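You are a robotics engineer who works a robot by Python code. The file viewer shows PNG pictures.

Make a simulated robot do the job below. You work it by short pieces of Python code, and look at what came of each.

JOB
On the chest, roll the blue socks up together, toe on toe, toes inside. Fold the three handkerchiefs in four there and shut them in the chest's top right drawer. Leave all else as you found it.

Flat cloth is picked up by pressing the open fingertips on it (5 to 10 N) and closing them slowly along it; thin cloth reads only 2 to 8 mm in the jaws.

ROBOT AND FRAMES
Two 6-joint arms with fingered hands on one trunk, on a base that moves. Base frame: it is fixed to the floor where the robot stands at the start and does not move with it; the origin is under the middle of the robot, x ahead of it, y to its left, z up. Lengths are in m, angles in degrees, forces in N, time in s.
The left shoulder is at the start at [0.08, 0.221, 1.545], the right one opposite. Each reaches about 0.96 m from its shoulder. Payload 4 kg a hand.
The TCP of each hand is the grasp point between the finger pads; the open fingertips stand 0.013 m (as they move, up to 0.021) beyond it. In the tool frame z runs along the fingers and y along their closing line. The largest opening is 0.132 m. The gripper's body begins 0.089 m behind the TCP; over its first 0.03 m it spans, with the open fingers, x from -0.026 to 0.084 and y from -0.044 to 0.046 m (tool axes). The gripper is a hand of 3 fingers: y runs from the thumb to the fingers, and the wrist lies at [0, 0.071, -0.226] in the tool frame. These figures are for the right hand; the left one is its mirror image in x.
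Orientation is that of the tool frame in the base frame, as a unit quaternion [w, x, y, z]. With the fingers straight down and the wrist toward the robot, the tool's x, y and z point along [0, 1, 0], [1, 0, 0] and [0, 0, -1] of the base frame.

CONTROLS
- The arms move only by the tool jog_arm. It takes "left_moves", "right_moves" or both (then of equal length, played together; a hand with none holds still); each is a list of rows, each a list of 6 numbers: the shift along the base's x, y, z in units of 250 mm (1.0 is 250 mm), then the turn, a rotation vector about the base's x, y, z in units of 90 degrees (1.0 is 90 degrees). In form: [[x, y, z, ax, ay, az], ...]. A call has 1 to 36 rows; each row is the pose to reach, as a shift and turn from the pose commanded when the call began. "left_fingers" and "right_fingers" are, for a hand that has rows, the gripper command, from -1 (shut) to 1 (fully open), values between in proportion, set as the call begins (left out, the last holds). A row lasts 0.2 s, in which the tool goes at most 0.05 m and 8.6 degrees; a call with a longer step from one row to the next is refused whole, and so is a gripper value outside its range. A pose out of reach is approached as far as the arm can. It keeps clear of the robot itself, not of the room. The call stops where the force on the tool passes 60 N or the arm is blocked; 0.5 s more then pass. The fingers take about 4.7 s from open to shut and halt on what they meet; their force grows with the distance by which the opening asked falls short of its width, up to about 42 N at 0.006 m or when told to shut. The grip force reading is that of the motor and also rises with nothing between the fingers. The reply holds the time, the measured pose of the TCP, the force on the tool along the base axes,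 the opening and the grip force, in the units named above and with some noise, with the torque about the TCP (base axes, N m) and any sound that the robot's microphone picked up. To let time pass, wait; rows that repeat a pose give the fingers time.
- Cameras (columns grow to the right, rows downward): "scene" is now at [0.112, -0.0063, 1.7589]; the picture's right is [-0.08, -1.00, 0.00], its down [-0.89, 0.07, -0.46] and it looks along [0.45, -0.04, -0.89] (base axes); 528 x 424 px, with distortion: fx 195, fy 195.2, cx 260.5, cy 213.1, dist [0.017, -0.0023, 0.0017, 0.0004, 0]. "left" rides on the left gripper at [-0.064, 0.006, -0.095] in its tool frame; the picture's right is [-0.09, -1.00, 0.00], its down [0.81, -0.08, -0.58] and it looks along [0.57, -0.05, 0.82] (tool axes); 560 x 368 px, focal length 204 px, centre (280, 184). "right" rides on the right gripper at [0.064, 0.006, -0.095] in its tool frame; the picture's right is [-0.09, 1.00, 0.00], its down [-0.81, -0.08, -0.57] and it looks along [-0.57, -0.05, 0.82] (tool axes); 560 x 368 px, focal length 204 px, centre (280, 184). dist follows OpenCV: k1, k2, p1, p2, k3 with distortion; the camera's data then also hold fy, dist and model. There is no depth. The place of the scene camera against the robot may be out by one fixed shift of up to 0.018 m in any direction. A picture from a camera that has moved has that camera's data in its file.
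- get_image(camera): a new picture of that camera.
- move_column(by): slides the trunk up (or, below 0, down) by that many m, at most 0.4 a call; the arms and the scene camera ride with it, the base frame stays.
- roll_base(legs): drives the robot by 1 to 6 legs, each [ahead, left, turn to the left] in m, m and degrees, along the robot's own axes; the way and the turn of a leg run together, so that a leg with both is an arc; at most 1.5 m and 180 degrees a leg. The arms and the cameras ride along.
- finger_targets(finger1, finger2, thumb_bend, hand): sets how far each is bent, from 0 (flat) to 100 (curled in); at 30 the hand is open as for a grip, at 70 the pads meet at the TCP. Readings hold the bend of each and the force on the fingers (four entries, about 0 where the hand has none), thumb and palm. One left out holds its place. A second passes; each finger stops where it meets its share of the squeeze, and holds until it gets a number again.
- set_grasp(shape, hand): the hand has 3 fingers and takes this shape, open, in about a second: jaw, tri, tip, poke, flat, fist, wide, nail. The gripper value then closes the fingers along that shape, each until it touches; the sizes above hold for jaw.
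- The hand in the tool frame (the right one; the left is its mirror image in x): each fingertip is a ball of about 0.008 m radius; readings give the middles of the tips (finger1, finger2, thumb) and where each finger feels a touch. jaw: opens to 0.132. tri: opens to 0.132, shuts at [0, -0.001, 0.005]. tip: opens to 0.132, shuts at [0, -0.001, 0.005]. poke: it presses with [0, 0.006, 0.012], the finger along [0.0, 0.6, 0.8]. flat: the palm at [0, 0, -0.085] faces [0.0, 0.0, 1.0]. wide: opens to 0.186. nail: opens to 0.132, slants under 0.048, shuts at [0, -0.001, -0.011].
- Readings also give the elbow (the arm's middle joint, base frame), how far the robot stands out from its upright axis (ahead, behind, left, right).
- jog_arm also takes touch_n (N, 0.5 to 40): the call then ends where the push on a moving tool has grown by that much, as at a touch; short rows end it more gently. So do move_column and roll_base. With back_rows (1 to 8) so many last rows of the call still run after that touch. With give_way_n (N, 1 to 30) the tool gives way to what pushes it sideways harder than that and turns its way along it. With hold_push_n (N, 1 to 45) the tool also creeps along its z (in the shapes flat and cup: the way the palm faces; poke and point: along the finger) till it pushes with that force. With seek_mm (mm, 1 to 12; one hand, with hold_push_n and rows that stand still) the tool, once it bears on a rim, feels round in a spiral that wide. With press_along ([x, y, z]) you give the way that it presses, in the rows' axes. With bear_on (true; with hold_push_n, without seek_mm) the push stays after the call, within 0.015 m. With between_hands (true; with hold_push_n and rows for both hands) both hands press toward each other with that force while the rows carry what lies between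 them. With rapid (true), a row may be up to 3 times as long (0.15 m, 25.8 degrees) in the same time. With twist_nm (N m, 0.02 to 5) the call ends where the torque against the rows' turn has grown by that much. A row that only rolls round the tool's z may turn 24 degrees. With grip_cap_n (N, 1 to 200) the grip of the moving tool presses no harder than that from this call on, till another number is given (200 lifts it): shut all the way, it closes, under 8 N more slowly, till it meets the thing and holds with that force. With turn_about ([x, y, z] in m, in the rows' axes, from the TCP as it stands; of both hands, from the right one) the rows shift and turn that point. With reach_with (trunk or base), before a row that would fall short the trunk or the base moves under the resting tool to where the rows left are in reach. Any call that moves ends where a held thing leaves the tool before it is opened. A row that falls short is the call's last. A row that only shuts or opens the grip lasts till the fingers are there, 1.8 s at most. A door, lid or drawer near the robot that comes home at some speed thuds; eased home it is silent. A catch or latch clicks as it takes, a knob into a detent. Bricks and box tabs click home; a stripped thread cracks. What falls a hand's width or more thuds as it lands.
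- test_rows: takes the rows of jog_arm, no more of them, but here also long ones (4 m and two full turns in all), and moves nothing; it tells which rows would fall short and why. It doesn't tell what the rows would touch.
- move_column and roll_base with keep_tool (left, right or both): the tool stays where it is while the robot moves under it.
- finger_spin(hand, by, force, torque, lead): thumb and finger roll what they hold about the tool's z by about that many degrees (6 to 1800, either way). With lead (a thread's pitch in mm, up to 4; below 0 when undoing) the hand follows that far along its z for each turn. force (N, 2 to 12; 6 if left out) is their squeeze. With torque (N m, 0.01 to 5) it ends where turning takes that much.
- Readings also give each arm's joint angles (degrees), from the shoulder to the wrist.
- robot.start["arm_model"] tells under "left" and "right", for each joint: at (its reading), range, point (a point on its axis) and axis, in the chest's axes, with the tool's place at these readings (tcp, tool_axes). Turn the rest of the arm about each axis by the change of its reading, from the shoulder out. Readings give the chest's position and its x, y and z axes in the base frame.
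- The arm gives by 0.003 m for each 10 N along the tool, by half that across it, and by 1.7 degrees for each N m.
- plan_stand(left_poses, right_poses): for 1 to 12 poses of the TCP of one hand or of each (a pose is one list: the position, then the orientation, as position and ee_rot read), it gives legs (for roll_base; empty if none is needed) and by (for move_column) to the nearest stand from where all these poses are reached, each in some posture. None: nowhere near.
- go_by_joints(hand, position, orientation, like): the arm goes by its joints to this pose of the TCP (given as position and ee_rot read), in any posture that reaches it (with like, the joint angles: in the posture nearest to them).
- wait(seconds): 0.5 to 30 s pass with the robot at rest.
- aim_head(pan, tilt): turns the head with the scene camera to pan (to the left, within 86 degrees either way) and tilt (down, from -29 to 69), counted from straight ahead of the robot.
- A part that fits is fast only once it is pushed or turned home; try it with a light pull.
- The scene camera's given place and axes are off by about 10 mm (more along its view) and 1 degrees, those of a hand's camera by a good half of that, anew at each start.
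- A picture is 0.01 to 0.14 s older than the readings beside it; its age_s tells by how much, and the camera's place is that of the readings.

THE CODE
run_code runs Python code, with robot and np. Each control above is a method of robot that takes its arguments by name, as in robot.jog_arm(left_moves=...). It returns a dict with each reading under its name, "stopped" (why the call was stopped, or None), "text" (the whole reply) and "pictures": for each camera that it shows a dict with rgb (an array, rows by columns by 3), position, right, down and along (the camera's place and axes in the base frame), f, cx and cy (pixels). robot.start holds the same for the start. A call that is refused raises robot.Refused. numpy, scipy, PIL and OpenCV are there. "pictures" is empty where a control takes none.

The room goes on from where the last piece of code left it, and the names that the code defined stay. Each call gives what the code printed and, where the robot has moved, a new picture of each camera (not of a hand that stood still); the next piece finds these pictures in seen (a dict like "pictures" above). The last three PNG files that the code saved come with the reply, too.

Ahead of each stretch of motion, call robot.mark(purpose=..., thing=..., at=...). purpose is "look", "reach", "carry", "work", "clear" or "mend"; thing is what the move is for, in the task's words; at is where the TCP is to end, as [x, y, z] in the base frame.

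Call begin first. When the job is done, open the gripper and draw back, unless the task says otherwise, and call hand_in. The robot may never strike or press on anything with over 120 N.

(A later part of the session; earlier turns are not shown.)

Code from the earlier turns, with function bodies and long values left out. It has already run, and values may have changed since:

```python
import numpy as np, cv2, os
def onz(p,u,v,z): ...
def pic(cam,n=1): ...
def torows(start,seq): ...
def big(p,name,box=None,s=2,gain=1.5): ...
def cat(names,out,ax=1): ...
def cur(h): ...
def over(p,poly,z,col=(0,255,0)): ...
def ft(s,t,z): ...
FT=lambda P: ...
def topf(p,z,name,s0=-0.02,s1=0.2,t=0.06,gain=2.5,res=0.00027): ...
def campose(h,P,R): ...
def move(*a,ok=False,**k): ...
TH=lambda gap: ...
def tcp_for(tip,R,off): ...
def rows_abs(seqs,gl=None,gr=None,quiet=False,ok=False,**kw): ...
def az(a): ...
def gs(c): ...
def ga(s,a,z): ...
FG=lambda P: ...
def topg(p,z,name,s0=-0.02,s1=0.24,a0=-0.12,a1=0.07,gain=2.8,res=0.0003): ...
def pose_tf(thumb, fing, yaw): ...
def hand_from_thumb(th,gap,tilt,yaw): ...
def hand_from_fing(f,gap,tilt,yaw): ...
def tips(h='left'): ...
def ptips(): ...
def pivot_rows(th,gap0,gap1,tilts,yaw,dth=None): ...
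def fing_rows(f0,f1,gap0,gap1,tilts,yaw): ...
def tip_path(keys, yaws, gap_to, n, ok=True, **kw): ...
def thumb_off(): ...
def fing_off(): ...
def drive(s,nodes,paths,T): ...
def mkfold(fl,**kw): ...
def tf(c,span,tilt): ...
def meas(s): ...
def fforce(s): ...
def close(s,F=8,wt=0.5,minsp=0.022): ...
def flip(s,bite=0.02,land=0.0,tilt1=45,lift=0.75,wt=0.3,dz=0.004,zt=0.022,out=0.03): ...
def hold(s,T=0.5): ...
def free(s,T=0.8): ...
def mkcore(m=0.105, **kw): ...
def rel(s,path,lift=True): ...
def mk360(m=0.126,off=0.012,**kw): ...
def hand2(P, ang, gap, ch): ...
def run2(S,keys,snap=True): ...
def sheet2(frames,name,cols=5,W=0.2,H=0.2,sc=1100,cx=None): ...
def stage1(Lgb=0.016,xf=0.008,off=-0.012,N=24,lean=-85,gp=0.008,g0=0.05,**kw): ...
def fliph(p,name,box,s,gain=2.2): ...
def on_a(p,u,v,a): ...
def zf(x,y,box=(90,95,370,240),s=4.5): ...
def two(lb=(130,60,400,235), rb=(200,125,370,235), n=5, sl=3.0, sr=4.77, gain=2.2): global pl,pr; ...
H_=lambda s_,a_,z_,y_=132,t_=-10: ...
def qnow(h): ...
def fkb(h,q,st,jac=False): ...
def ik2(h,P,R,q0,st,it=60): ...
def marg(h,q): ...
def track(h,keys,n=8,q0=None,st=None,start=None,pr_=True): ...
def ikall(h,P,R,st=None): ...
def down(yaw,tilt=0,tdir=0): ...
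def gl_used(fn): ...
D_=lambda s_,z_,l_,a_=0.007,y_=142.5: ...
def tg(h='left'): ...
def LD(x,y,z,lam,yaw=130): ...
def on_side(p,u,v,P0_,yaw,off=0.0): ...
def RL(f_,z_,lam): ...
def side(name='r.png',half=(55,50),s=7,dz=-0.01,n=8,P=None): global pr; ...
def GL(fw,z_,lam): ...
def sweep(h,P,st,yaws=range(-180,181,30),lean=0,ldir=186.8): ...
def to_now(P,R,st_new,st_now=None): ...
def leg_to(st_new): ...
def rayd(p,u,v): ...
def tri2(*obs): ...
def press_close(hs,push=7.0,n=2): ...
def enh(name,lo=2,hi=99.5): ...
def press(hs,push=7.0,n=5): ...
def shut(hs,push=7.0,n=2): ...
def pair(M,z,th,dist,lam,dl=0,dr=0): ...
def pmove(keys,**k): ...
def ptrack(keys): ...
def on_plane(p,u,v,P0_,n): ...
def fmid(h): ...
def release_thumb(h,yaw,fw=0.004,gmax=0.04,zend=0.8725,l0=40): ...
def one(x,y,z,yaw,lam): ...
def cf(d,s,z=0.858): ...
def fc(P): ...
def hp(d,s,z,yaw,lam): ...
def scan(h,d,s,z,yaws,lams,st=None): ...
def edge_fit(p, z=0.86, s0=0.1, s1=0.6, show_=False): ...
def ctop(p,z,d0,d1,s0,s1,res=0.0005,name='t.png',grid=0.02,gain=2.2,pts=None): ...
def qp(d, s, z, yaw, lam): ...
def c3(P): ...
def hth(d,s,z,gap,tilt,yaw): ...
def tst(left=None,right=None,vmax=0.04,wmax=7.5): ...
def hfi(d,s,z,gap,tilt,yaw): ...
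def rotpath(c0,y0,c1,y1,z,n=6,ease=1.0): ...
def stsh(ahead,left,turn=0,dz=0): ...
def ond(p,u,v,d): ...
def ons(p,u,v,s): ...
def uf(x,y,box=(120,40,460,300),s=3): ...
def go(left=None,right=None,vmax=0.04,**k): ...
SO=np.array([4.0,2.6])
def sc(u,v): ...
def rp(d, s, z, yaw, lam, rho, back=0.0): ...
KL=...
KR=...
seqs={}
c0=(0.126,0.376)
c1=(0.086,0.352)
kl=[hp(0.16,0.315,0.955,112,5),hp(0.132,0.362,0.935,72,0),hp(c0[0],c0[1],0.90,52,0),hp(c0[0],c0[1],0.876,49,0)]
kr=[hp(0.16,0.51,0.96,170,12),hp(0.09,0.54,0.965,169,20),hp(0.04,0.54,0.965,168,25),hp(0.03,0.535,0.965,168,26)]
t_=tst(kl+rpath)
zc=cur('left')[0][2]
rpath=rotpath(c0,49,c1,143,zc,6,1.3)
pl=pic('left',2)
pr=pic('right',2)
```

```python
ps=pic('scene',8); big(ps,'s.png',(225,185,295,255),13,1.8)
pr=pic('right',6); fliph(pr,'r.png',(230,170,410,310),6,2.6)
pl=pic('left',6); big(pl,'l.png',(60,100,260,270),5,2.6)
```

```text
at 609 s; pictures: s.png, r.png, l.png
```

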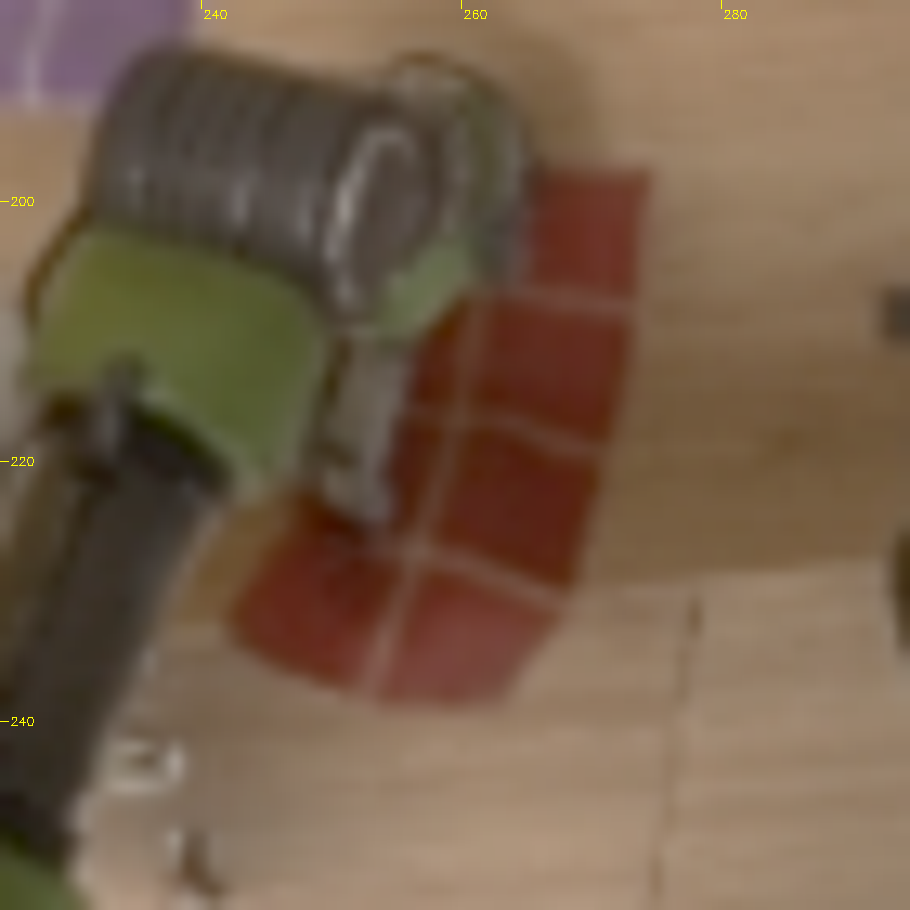

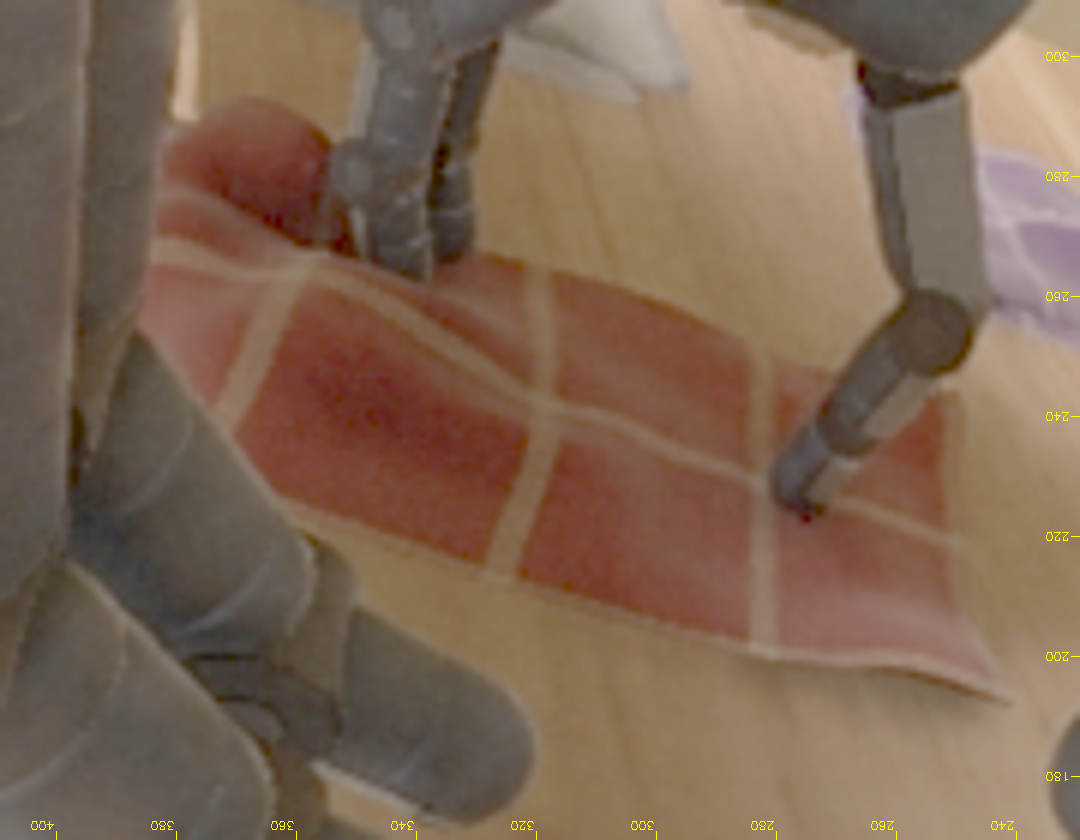

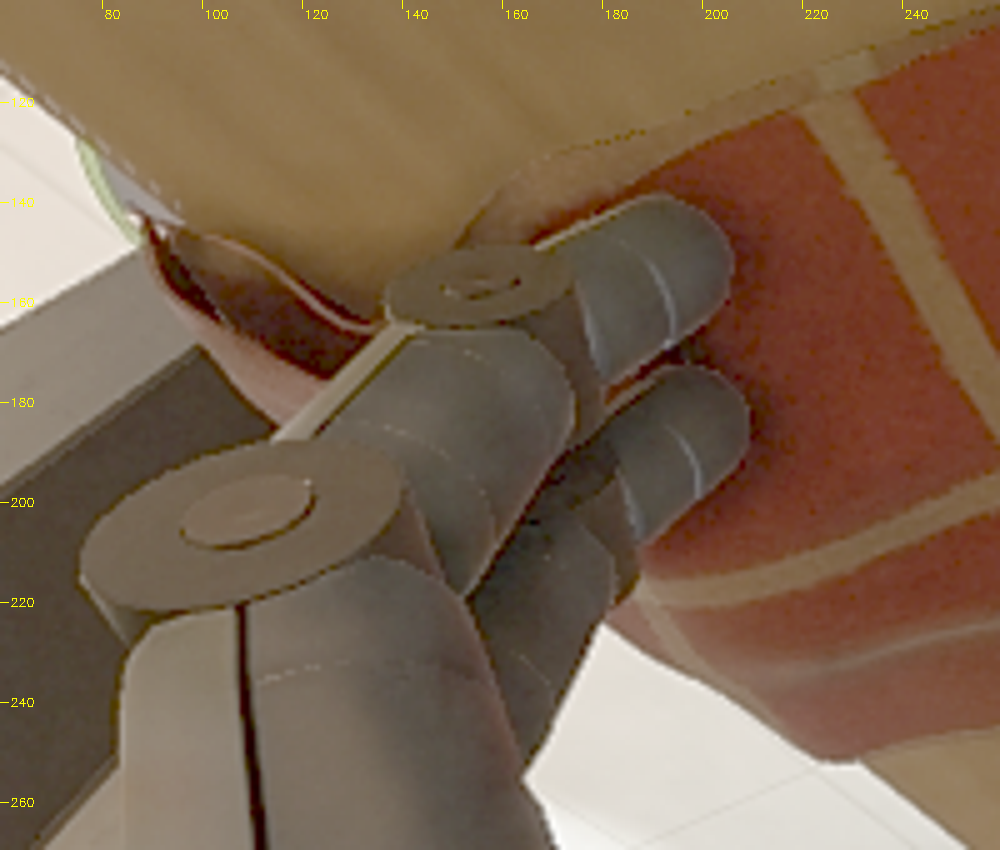

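```python
K=[hp(0.097,0.345,zc,145.5,0),hp(0.107,0.338,zc,149,0)]
o=track('left',K)
r=go(K,None,0.008,wmax=2.5)
pl=pic('left',2); pr=pic('right',2); ps=pic('scene',6)
ctop(pr,0.864,-0.06,0.26,0.25,0.49,0.0005,'a.png',gain=2.2); ctop(pl,0.864,-0.06,0.26,0.25,0.49,0.0005,'b.png',gain=2.2); cat(['a.png','b.png'],'t.png')
big(ps,'s.png',(225,180,295,250),12,1.8); fliph(pr,'r.png',(220,170,410,310),5,2.6)
```

```text
left [0.643 0.313 0.874] [-23  10  84   8 -55 168] err 0.000 dq 1 margin 4 elbow [0.25 0.44 1.11] wrist [0.58 0.34 1.1 ]
   left [0.652 0.321 0.874] [-22  11  83   6 -55 171] err 0.000 dq 0 margin 1 elbow [0.25 0.44 1.11] wrist [0.59 0.35 1.1 ]
t 610.5 stopped None stand [0.093, 0.2392, 6.9] 1.4703
  left [0.6504 0.321  0.8751] yaw 157 z [ 0.  0. -1.] F [-1.6, -0.8, 3.9] gap 0.089 gf 0.2 ff [0.0, 0.1, 0.1, 0.0, 0.1, 0.1] q [-22.6, 10.7, 0.0, 84.3, 5.7, -55.2, 170.7]
at 611 s; pictures: scene, left, t.png, s.png, r.png
```

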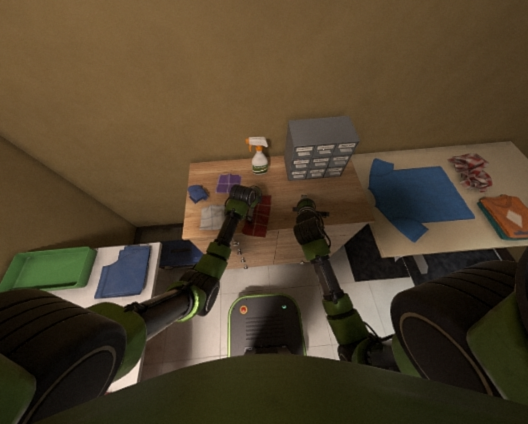

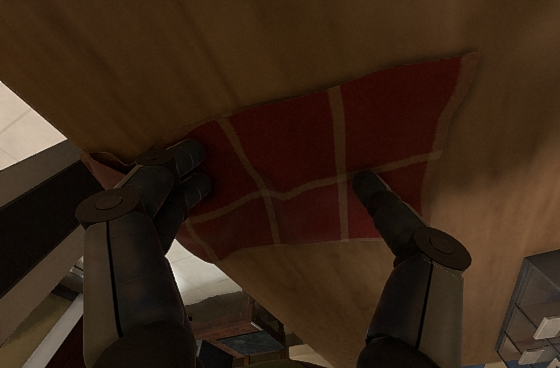

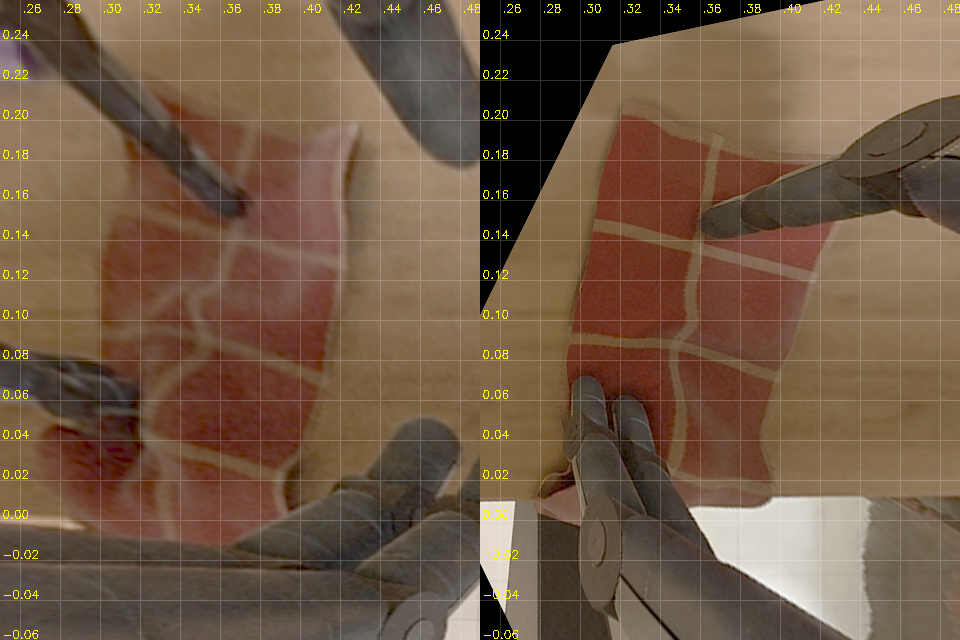

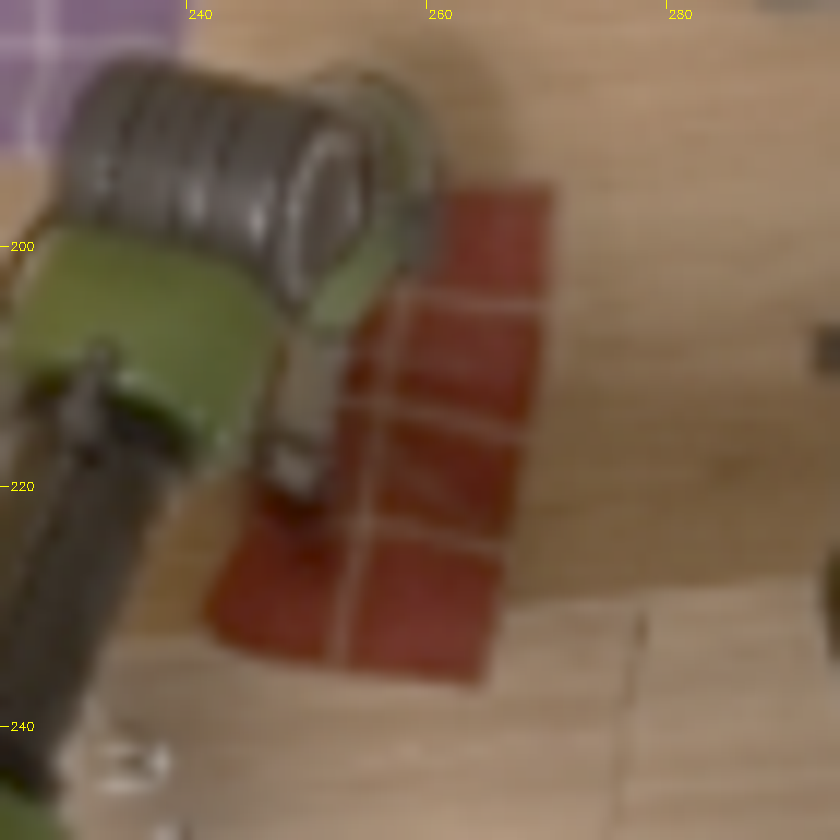

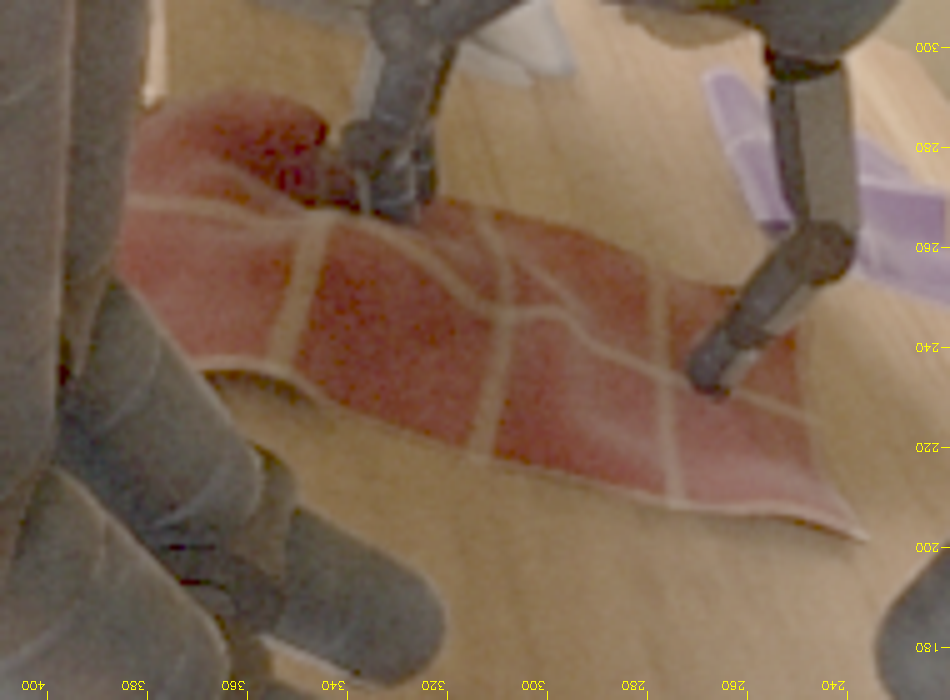

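```python
s_=0.334
L=[hp(0.108,0.332,0.915,146,0),hp(0.095,0.20,0.95,132,8),hp(0.08,0.13,0.955,122,12),hp(0.08,0.125,0.955,121,12)]
R_=[qp(0,0.505,0.95,170,34),qp(-0.045,0.44,0.90,173,54),qp(-0.052,s_+0.01,0.858,175,72),qp(-0.028,s_,0.853,175,76)]
robot.mark(purpose='reach',thing='red handkerchief (near end)',at=[float(v) for v in R_[-1][0]])
r=go(L,R_,0.04,gr=0.05)
pr=pic('right',3); pl=pic('left',3); ps=pic('scene',6)
fliph(pr,'r.png',(120,40,460,300),3,2.6); big(ps,'s.png',(225,180,295,255),11,1.8)
ctop(pl,0.864,-0.08,0.26,0.24,0.48,0.0005,'b.png',gain=2.2)
print([c3(t) for t in tips('right')])
```

```text
t 614.4 stopped None stand [0.093, 0.2392, 6.9] 1.4703
  left [0.5932 0.5295 0.9542] yaw 129 z [ 0.14 -0.17 -0.98] F [-0.7, 0.1, -1.0] gap 0.0899 gf 0.1 ff [0.1, 0.1, 0.1, 0.0, 0.1, 0.1] q [15.2, 3.3, 0.0, 103.4, 49.5, -87.3, 113.2]
  right [0.513  0.3039 0.853 ] yaw -175 z [ 0.97  0.06 -0.23] F [1.0, 1.0, 0.2] gap 0.049 gf 0.1 ff [0.0, 0.0, 0.0, 0.0, 0.0, 0.0] q [-66.9, 0.2, 0.0, 47.6, -122.4, -94.2, -44.6]
[array([-0.0361,  0.3461,  0.8201]), array([-0.0345,  0.3226,  0.8194]), array([-0.0206,  0.3357,  0.8857])]
at 614 s; pictures: scene, right, left, r.png, s.png, b.png
```

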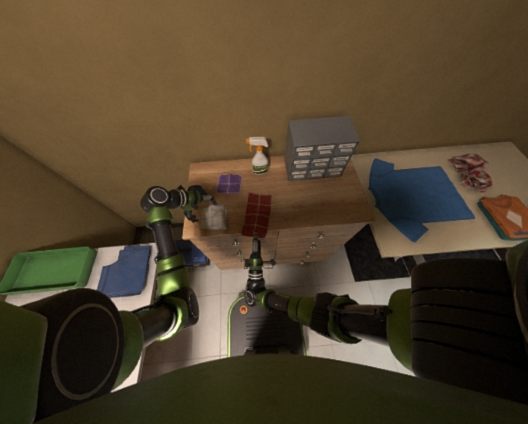

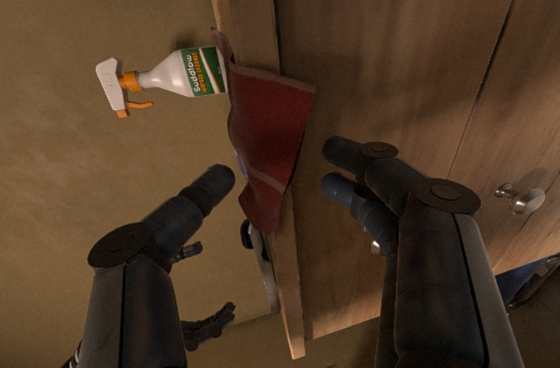

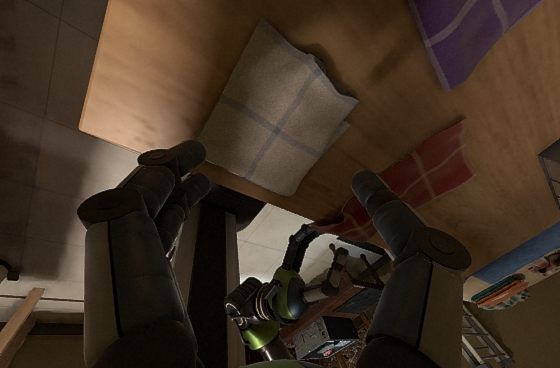

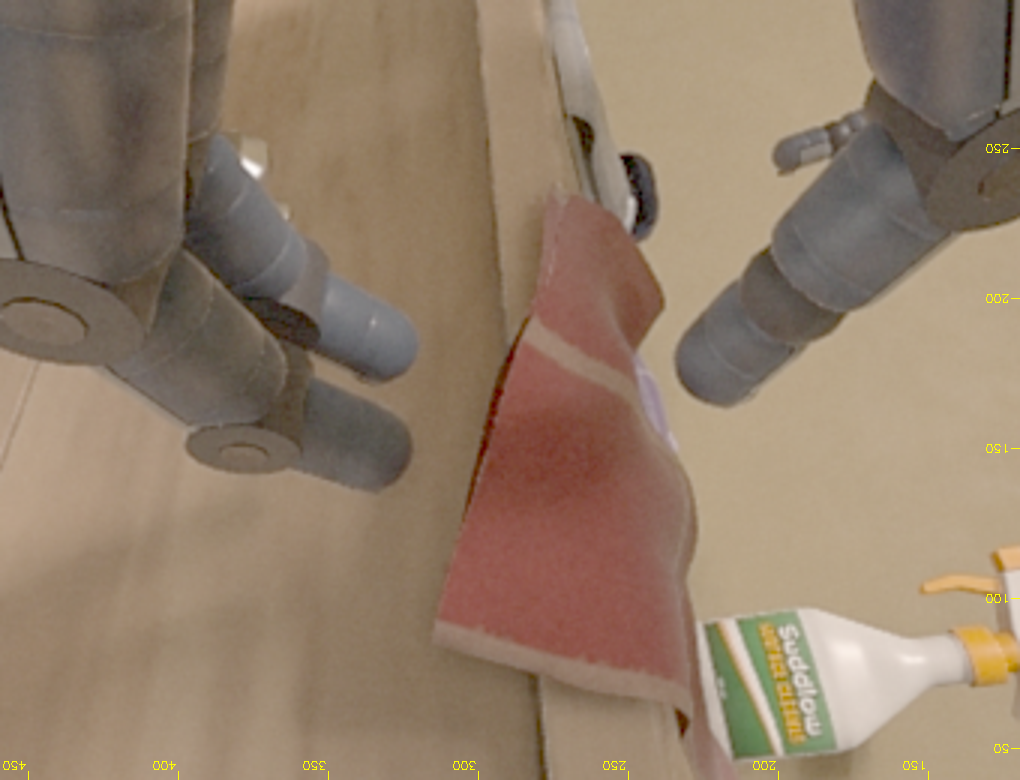

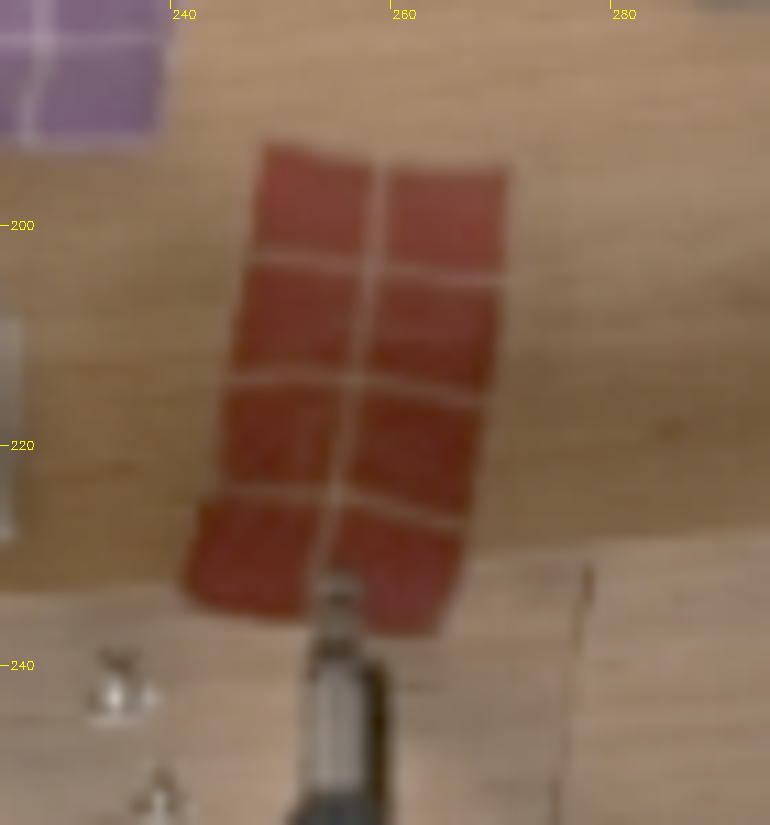

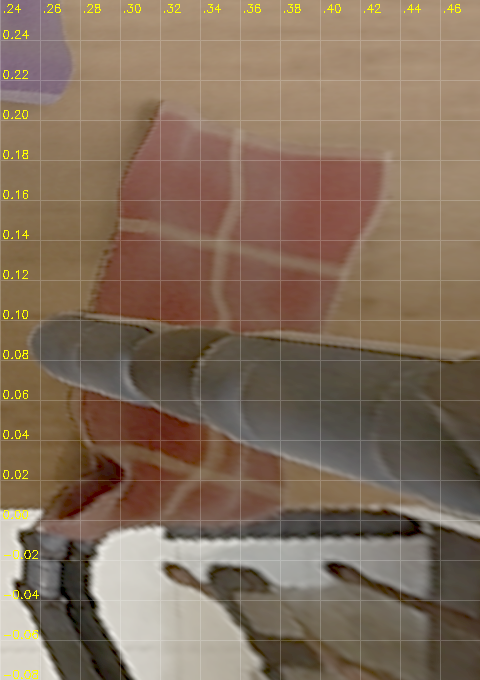

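```python
u,v=uf(530,322); X,e=tri2((pr,u,v),(ps,252.8-SO[0],235.2-SO[1])); print(c3(X),e)
print([ons(pr,u,v,s) for s in (0.318,0.323,0.328)])
u,v=uf(436,630); X,e=tri2((pr,u,v),(ps,263.8-SO[0],236.8-SO[1])); print('right corner',c3(X),e)
u,v=uf(553,188); X,e=tri2((pr,u,v),(ps,241.5-SO[0],234-SO[1])); print('left corner',c3(X),e)
big(pl,'l.png',(280,180,400,270),8,2.6)
for uv in [(254.6,224),(256.5,213.5),(257.8,203.3),(258.5,194)]: print(c3(onz(ps,uv[0]-SO[0],uv[1]-SO[1],0.867)))
```

```text
[-0.0163  0.3209  0.8505] [0.0054, 0.0054]
[array([-0.0217,  0.318 ,  0.8498]), array([-0.0293,  0.323 ,  0.8511]), array([-0.037 ,  0.328 ,  0.8525])]
right corner [-0.0158  0.3753  0.8247] [0.0, 0.0]
left corner [-0.008   0.2726  0.859 ] [0.0035, 0.0035]
[0.0347 0.3379 0.867 ]
[0.0882 0.3511 0.867 ]
[0.1435 0.362  0.867 ]
[0.1969 0.3701 0.867 ]
at 614 s; pictures: l.png
```

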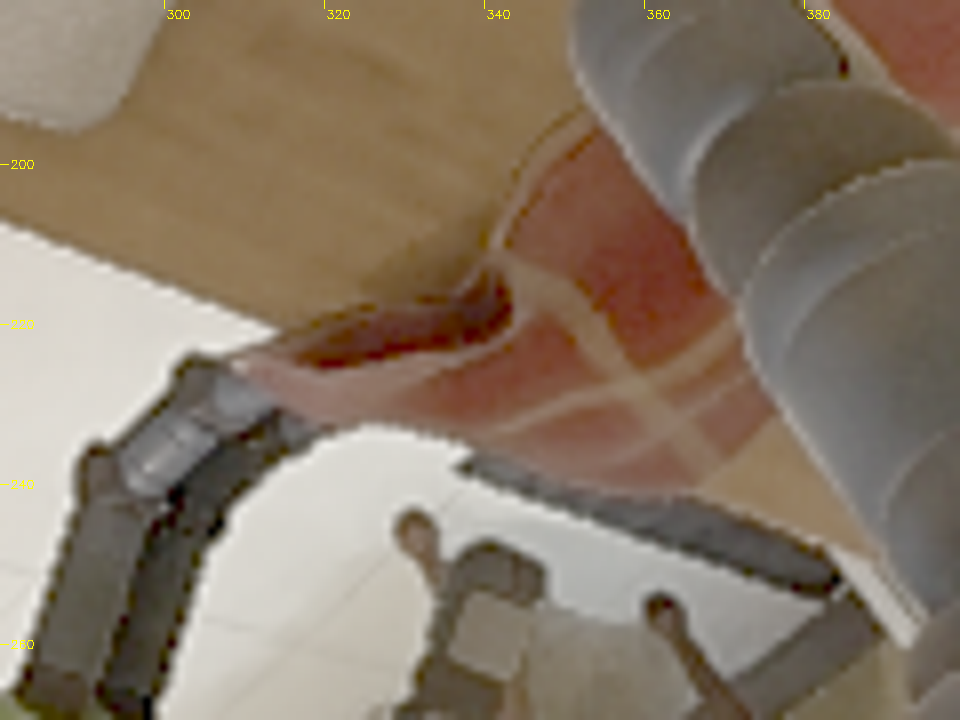

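```python
dd=[-.015,-.006,-.005,-.0055,-.006,-.007,-.008,-.009,-.0095,-.0095,-.0095]
ss=[0.329,0.325]+[0.324]*9; yy=[174,173]+[172]*9
zz=np.interp(range(len(dd)),[0,2,8],[0.852,0.852,0.860])
seq=[qp(d,s,z,y,76) for d,s,z,y in zip(dd,ss,zz,yy)]
t_=robot.test_rows(right_moves=torows(cur('right'),seq))['text']; print(t_[:120]); assert 'short' not in t_
r=rows_abs({'right':seq},gr=0.0)
pr=pic('right',3); fliph(pr,'r.png',(120,40,460,300),3,2.6)
print([c3(t) for t in tips('right')])
```

```text
every row is in reach
right fingertips at the last pose, as now bent (base frame): [[0.528, 0.305, 0.827], [0.527, 0.329
t 617.3 stopped None stand [0.093, 0.2392, 6.9] 1.4703
  right [0.5297 0.317  0.8586] yaw -177 z [ 0.97  0.   -0.24] F [0.1, 2.3, -5.8] gap 0.0056 gf 17.2 ff [0.0, 8.0, 0.0, 0.0, 1.2, 0.0] q [-65.4, 4.2, 0.0, 44.4, -121.2, -94.7, -46.2]
  * right_touch: [-, [-0.0124, 0.0171, 0.0163], [-0.0041, -0.0037, 0.01]]
[array([-0.0139,  0.3367,  0.8509]), array([-0.0098,  0.3132,  0.839 ]), array([-0.0122,  0.3248,  0.8633])]
at 617 s; pictures: scene, right, r.png
```

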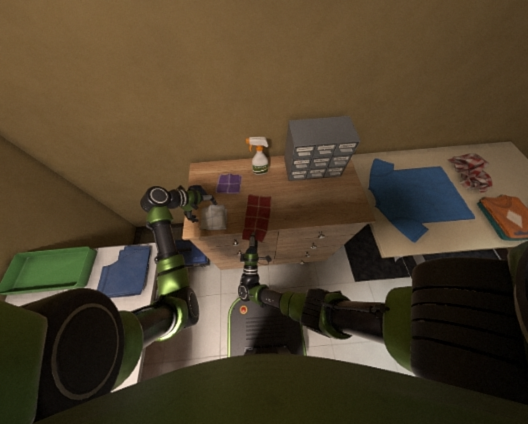

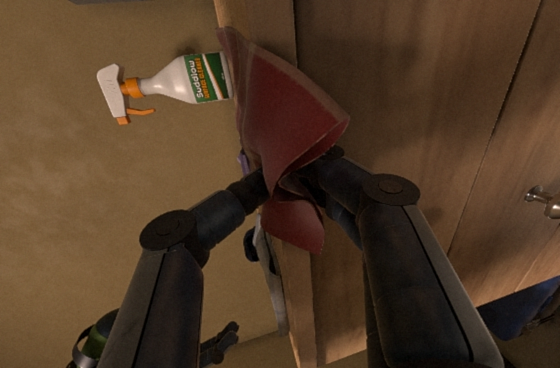

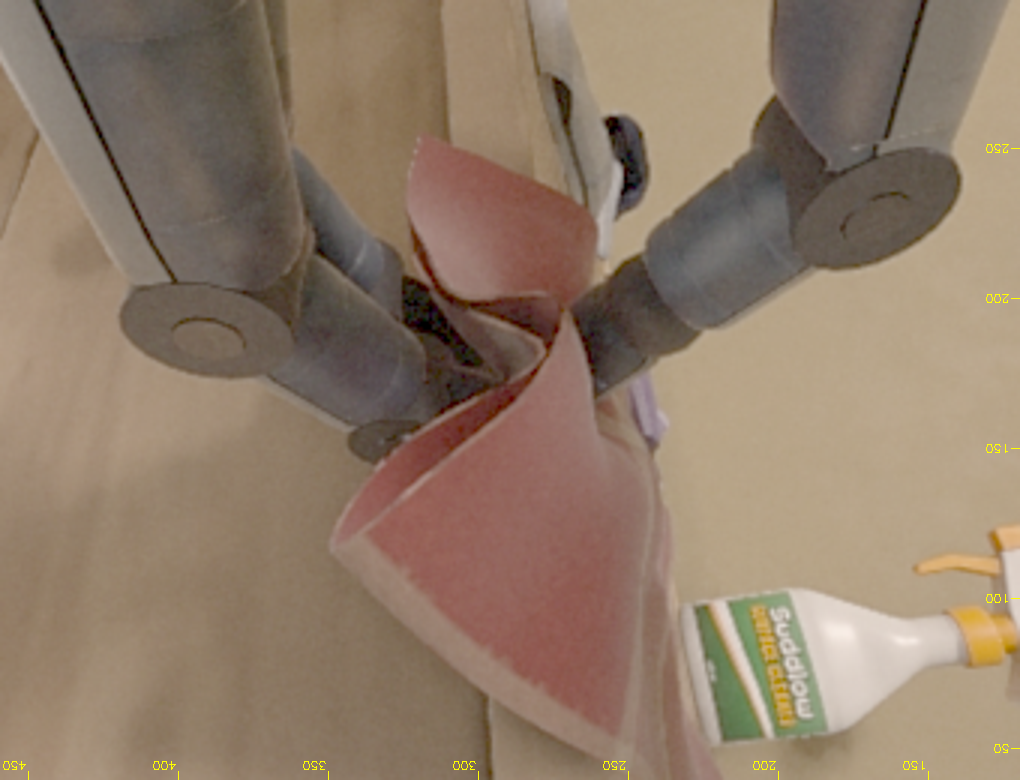

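```python
seq=[qp(-0.015,0.324,0.859,172,76),qp(-0.017,0.324,0.861,172,76),qp(-0.017,0.324,0.864,172,75),qp(-0.017,0.324,0.872,172,72),qp(-0.015,0.324,0.884,172,67)]
robot.mark(purpose='work',thing='red handkerchief (second fold)',at=[float(v) for v in qp(0.15,0.36,0.888,170,-28)[0]])
r=rows_abs({'right':seq},gr=0.0)
pr=pic('right',3); pl=pic('left',3); ps=pic('scene',6)
fliph(pr,'r.png',(120,40,460,300),3,2.6); big(ps,'s.png',(225,180,295,255),11,1.8)
ctop(pl,0.864,-0.08,0.26,0.24,0.48,0.0005,'b.png',gain=2.2)
print([c3(t) for t in tips('right')])
```

```text
t 619.0 stopped None stand [0.093, 0.2392, 6.9] 1.4703
  right [0.5248 0.3174 0.8858] yaw 180 z [ 0.92  0.01 -0.39] F [1.0, 1.2, -0.2] gap 0.0039 gf 19.8 ff [0.1, 0.1, 0.1, 0.0, 0.0, 0.1] q [-66.2, -4.8, 0.0, 68.6, -113.2, -83.1, -59.4]
[array([-0.0187,  0.3356,  0.8767]), array([-0.017 ,  0.3111,  0.8765]), array([-0.0168,  0.3243,  0.8895])]
at 619 s; pictures: scene, right, r.png, s.png, b.png
```

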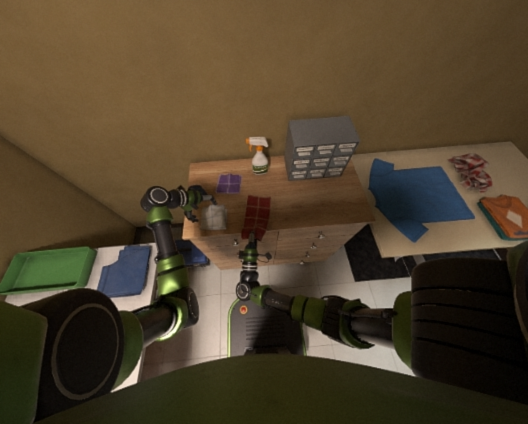

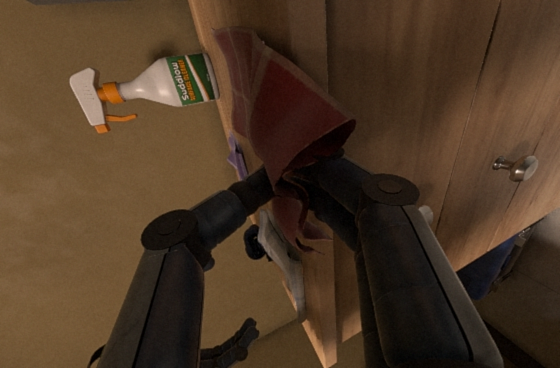

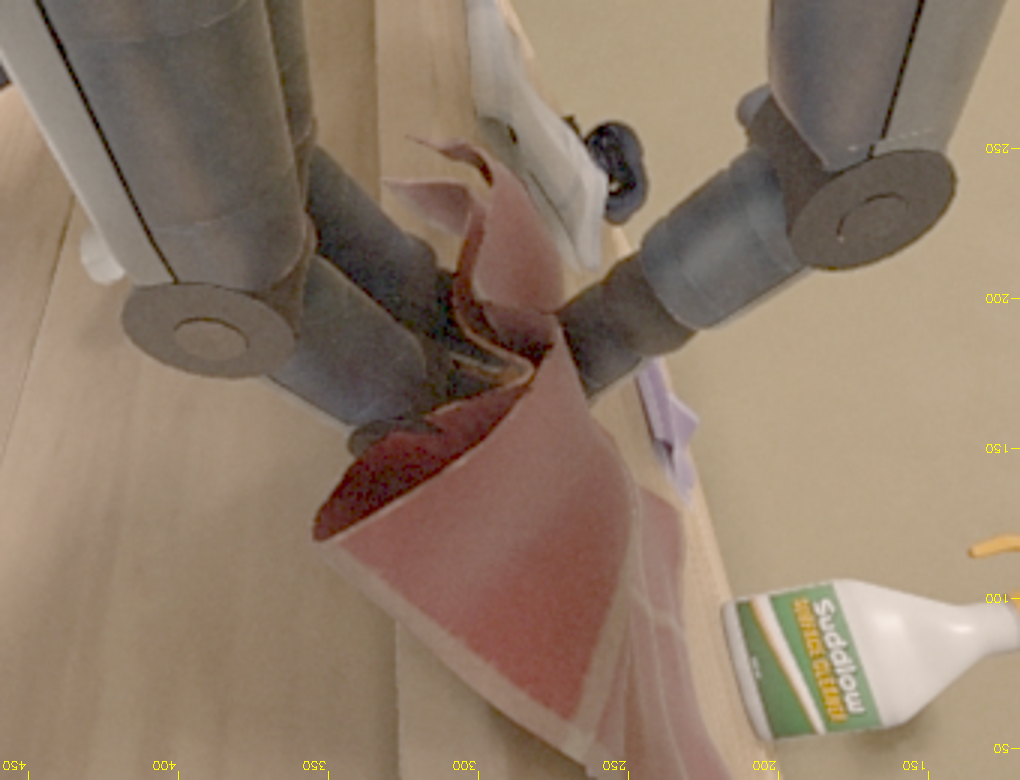

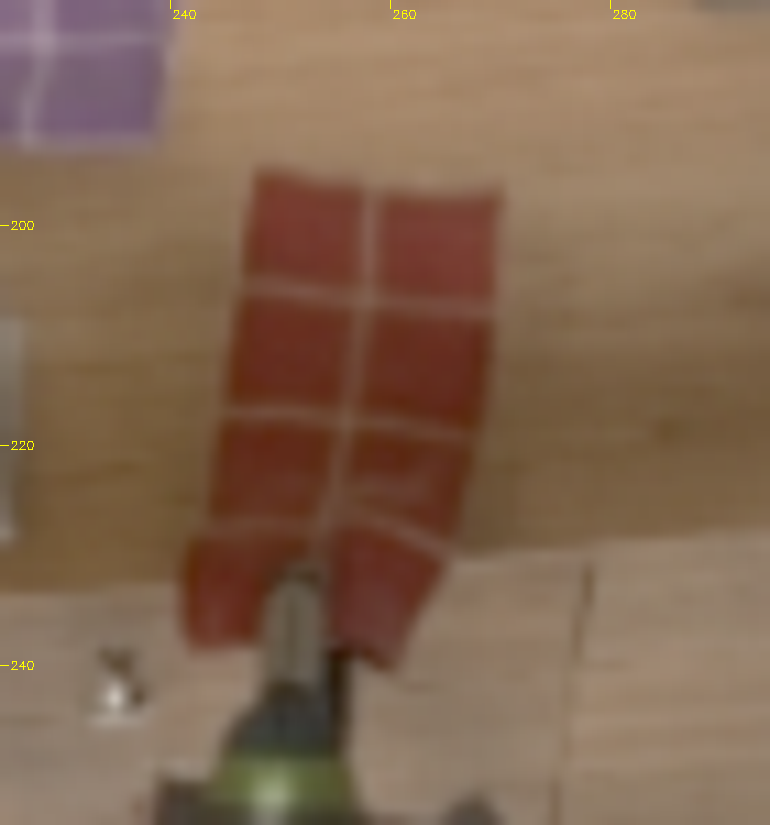

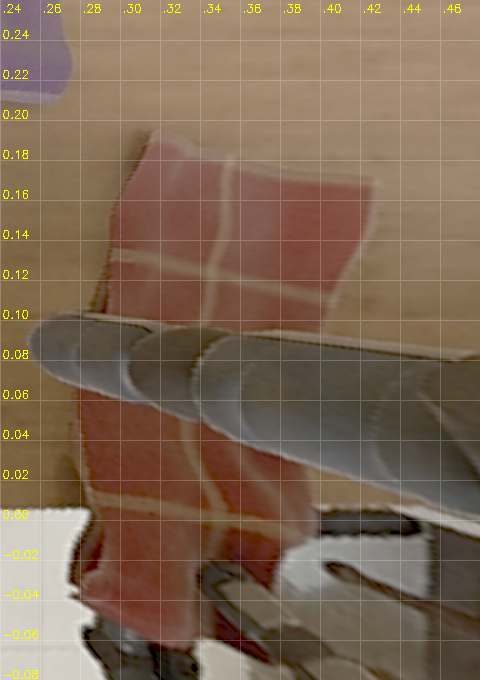

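```python
K=[qp(0.016,0.333,0.922,171,46),qp(0.086,0.346,0.951,170,10),qp(0.119,0.352,0.921,170,-12),qp(0.136,0.355,0.889,170,-28)]
r=go(None,K,0.03)
pr=pic('right',3); pl=pic('left',3)
fliph(pr,'r.png',(80,0,500,320),2.5,2.4)
big(pl,'l.png',(280,40,560,300),3.5,2.2)
ctop(pl,0.866,0.02,0.26,0.24,0.48,0.0005,'b.png',gain=2.2); ctop(pr,0.866,0.02,0.26,0.24,0.48,0.0005,'a.png',gain=2.2); cat(['a.png','b.png'],'t.png')
print([c3(t) for t in tips('right')])
```

```text
t 623.4 stopped None stand [0.093, 0.2392, 6.9] 1.4703
  right [0.6858 0.3084 0.8941] yaw 178 z [-0.47  0.01 -0.88] F [-0.1, 0.2, -0.4] gap 0.0039 gf 19.7 ff [0.1, 0.1, 0.0, 0.0, 0.1, 0.0] q [-20.8, 36.5, 0.0, 49.2, -6.4, -75.2, -149.5]
[array([0.1278, 0.3658, 0.8929]), array([0.1319, 0.3416, 0.8945]), array([0.1422, 0.3567, 0.8914])]
at 623 s; pictures: scene, right, r.png, l.png, t.png
```

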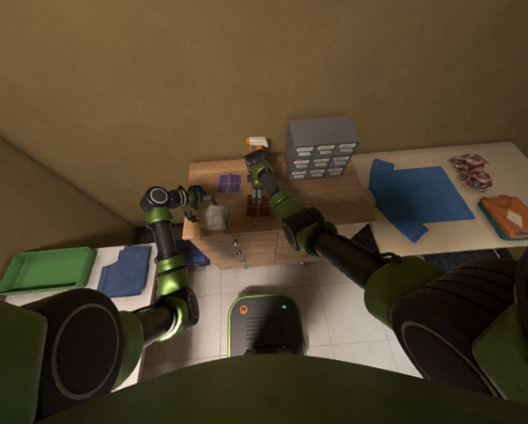

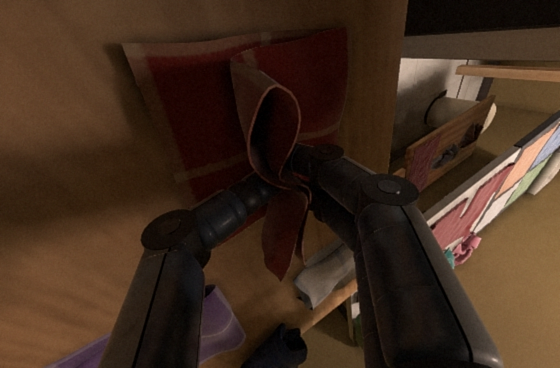

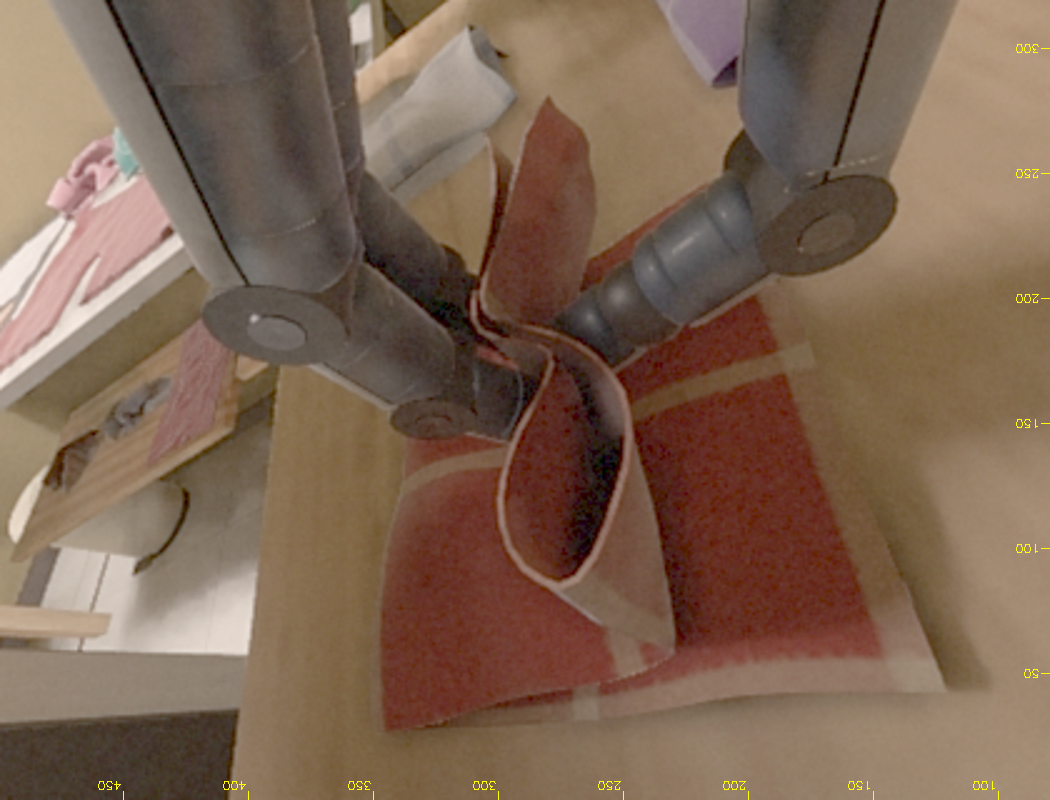

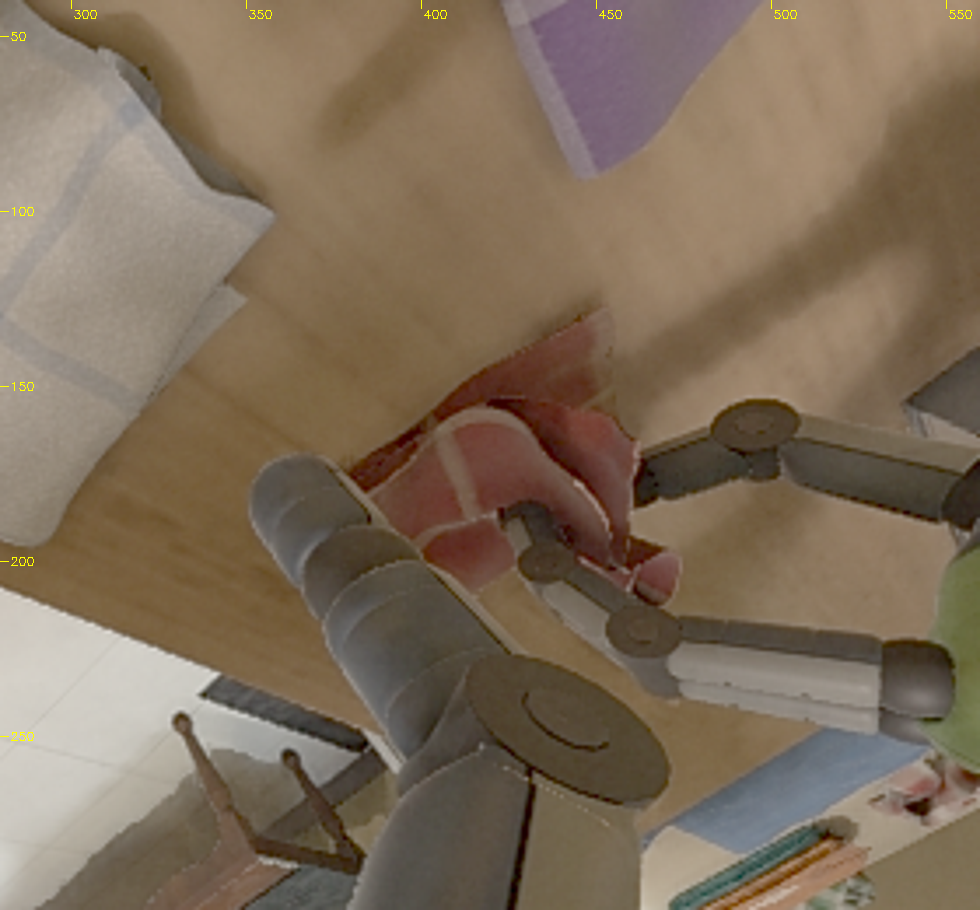

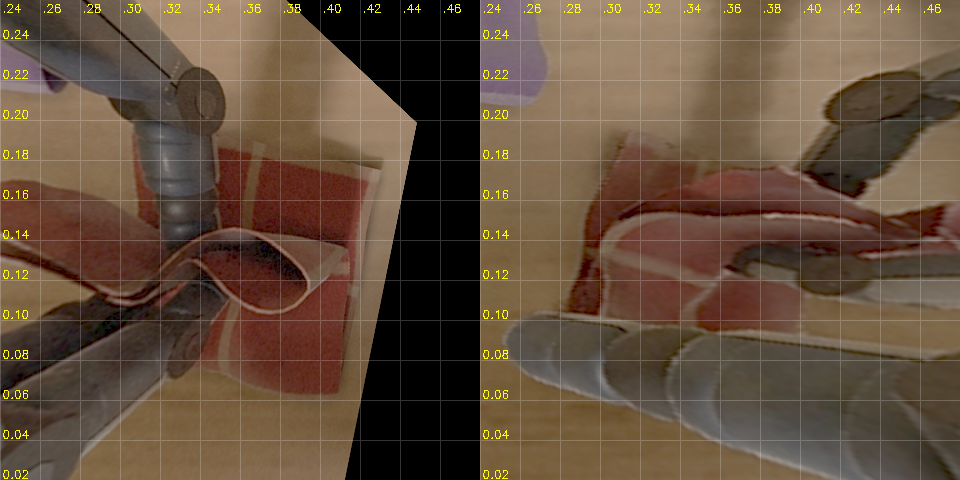

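```python
f0=c3(fmid('right')); print(f0)
ds=[0.000,0.002,0.006,0.013,0.022,0.032,0.043,0.054,0.060]
zs=[0.894,0.894,0.894,0.893,0.891,0.888,0.886,0.886,0.895]
tl=[24,19,13,7,1,-4,-8,-10,-10]
seq=[hfi(f0[0]+a,f0[1]+a*0.17,z,min(0.032,0.0056*(i+1)),t,170) for i,(a,z,t) in enumerate(zip(ds,zs,tl))]
seq+=[hfi(f0[0]+0.060,f0[1]+0.012,0.92,0.032,-10,170),hfi(f0[0]+0.05,f0[1]+0.02,0.955,0.032,-9,170)]
t_=robot.test_rows(right_moves=torows(cur('right'),seq))['text']; assert 'short' not in t_
robot.mark(purpose='clear',thing='red handkerchief',at=[float(v) for v in seq[-1][0]])
r=rows_abs({'right':seq},gr=0.032)
pr=pic('right',3); pl=pic('left',3)
fliph(pr,'r.png',(180,0,520,260),3,2.4)
big(pl,'l.png',(330,80,520,250),5,2.2)
ctop(pl,0.866,0.02,0.26,0.24,0.48,0.0005,'b.png',gain=2.2); ctop(pr,0.866,0.02,0.26,0.24,0.48,0.0005,'a.png',gain=2.2); cat(['a.png','b.png'],'t.png')
```

```text
[0.1298 0.3537 0.8937]
t 626.2 stopped None stand [0.093, 0.2392, 6.9] 1.4703
  right [0.752  0.2958 0.9644] yaw 178 z [ 0.16 -0.   -0.99] F [-0.2, 0.0, -0.7] gap 0.0319 gf 0.0 ff [0.0, 0.1, 0.0, 0.1, 0.0, 0.0] q [-24.1, 21.7, 0.0, 81.6, -27.7, -61.9, -143.0]
at 626 s; pictures: scene, right, r.png, l.png, t.png
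```

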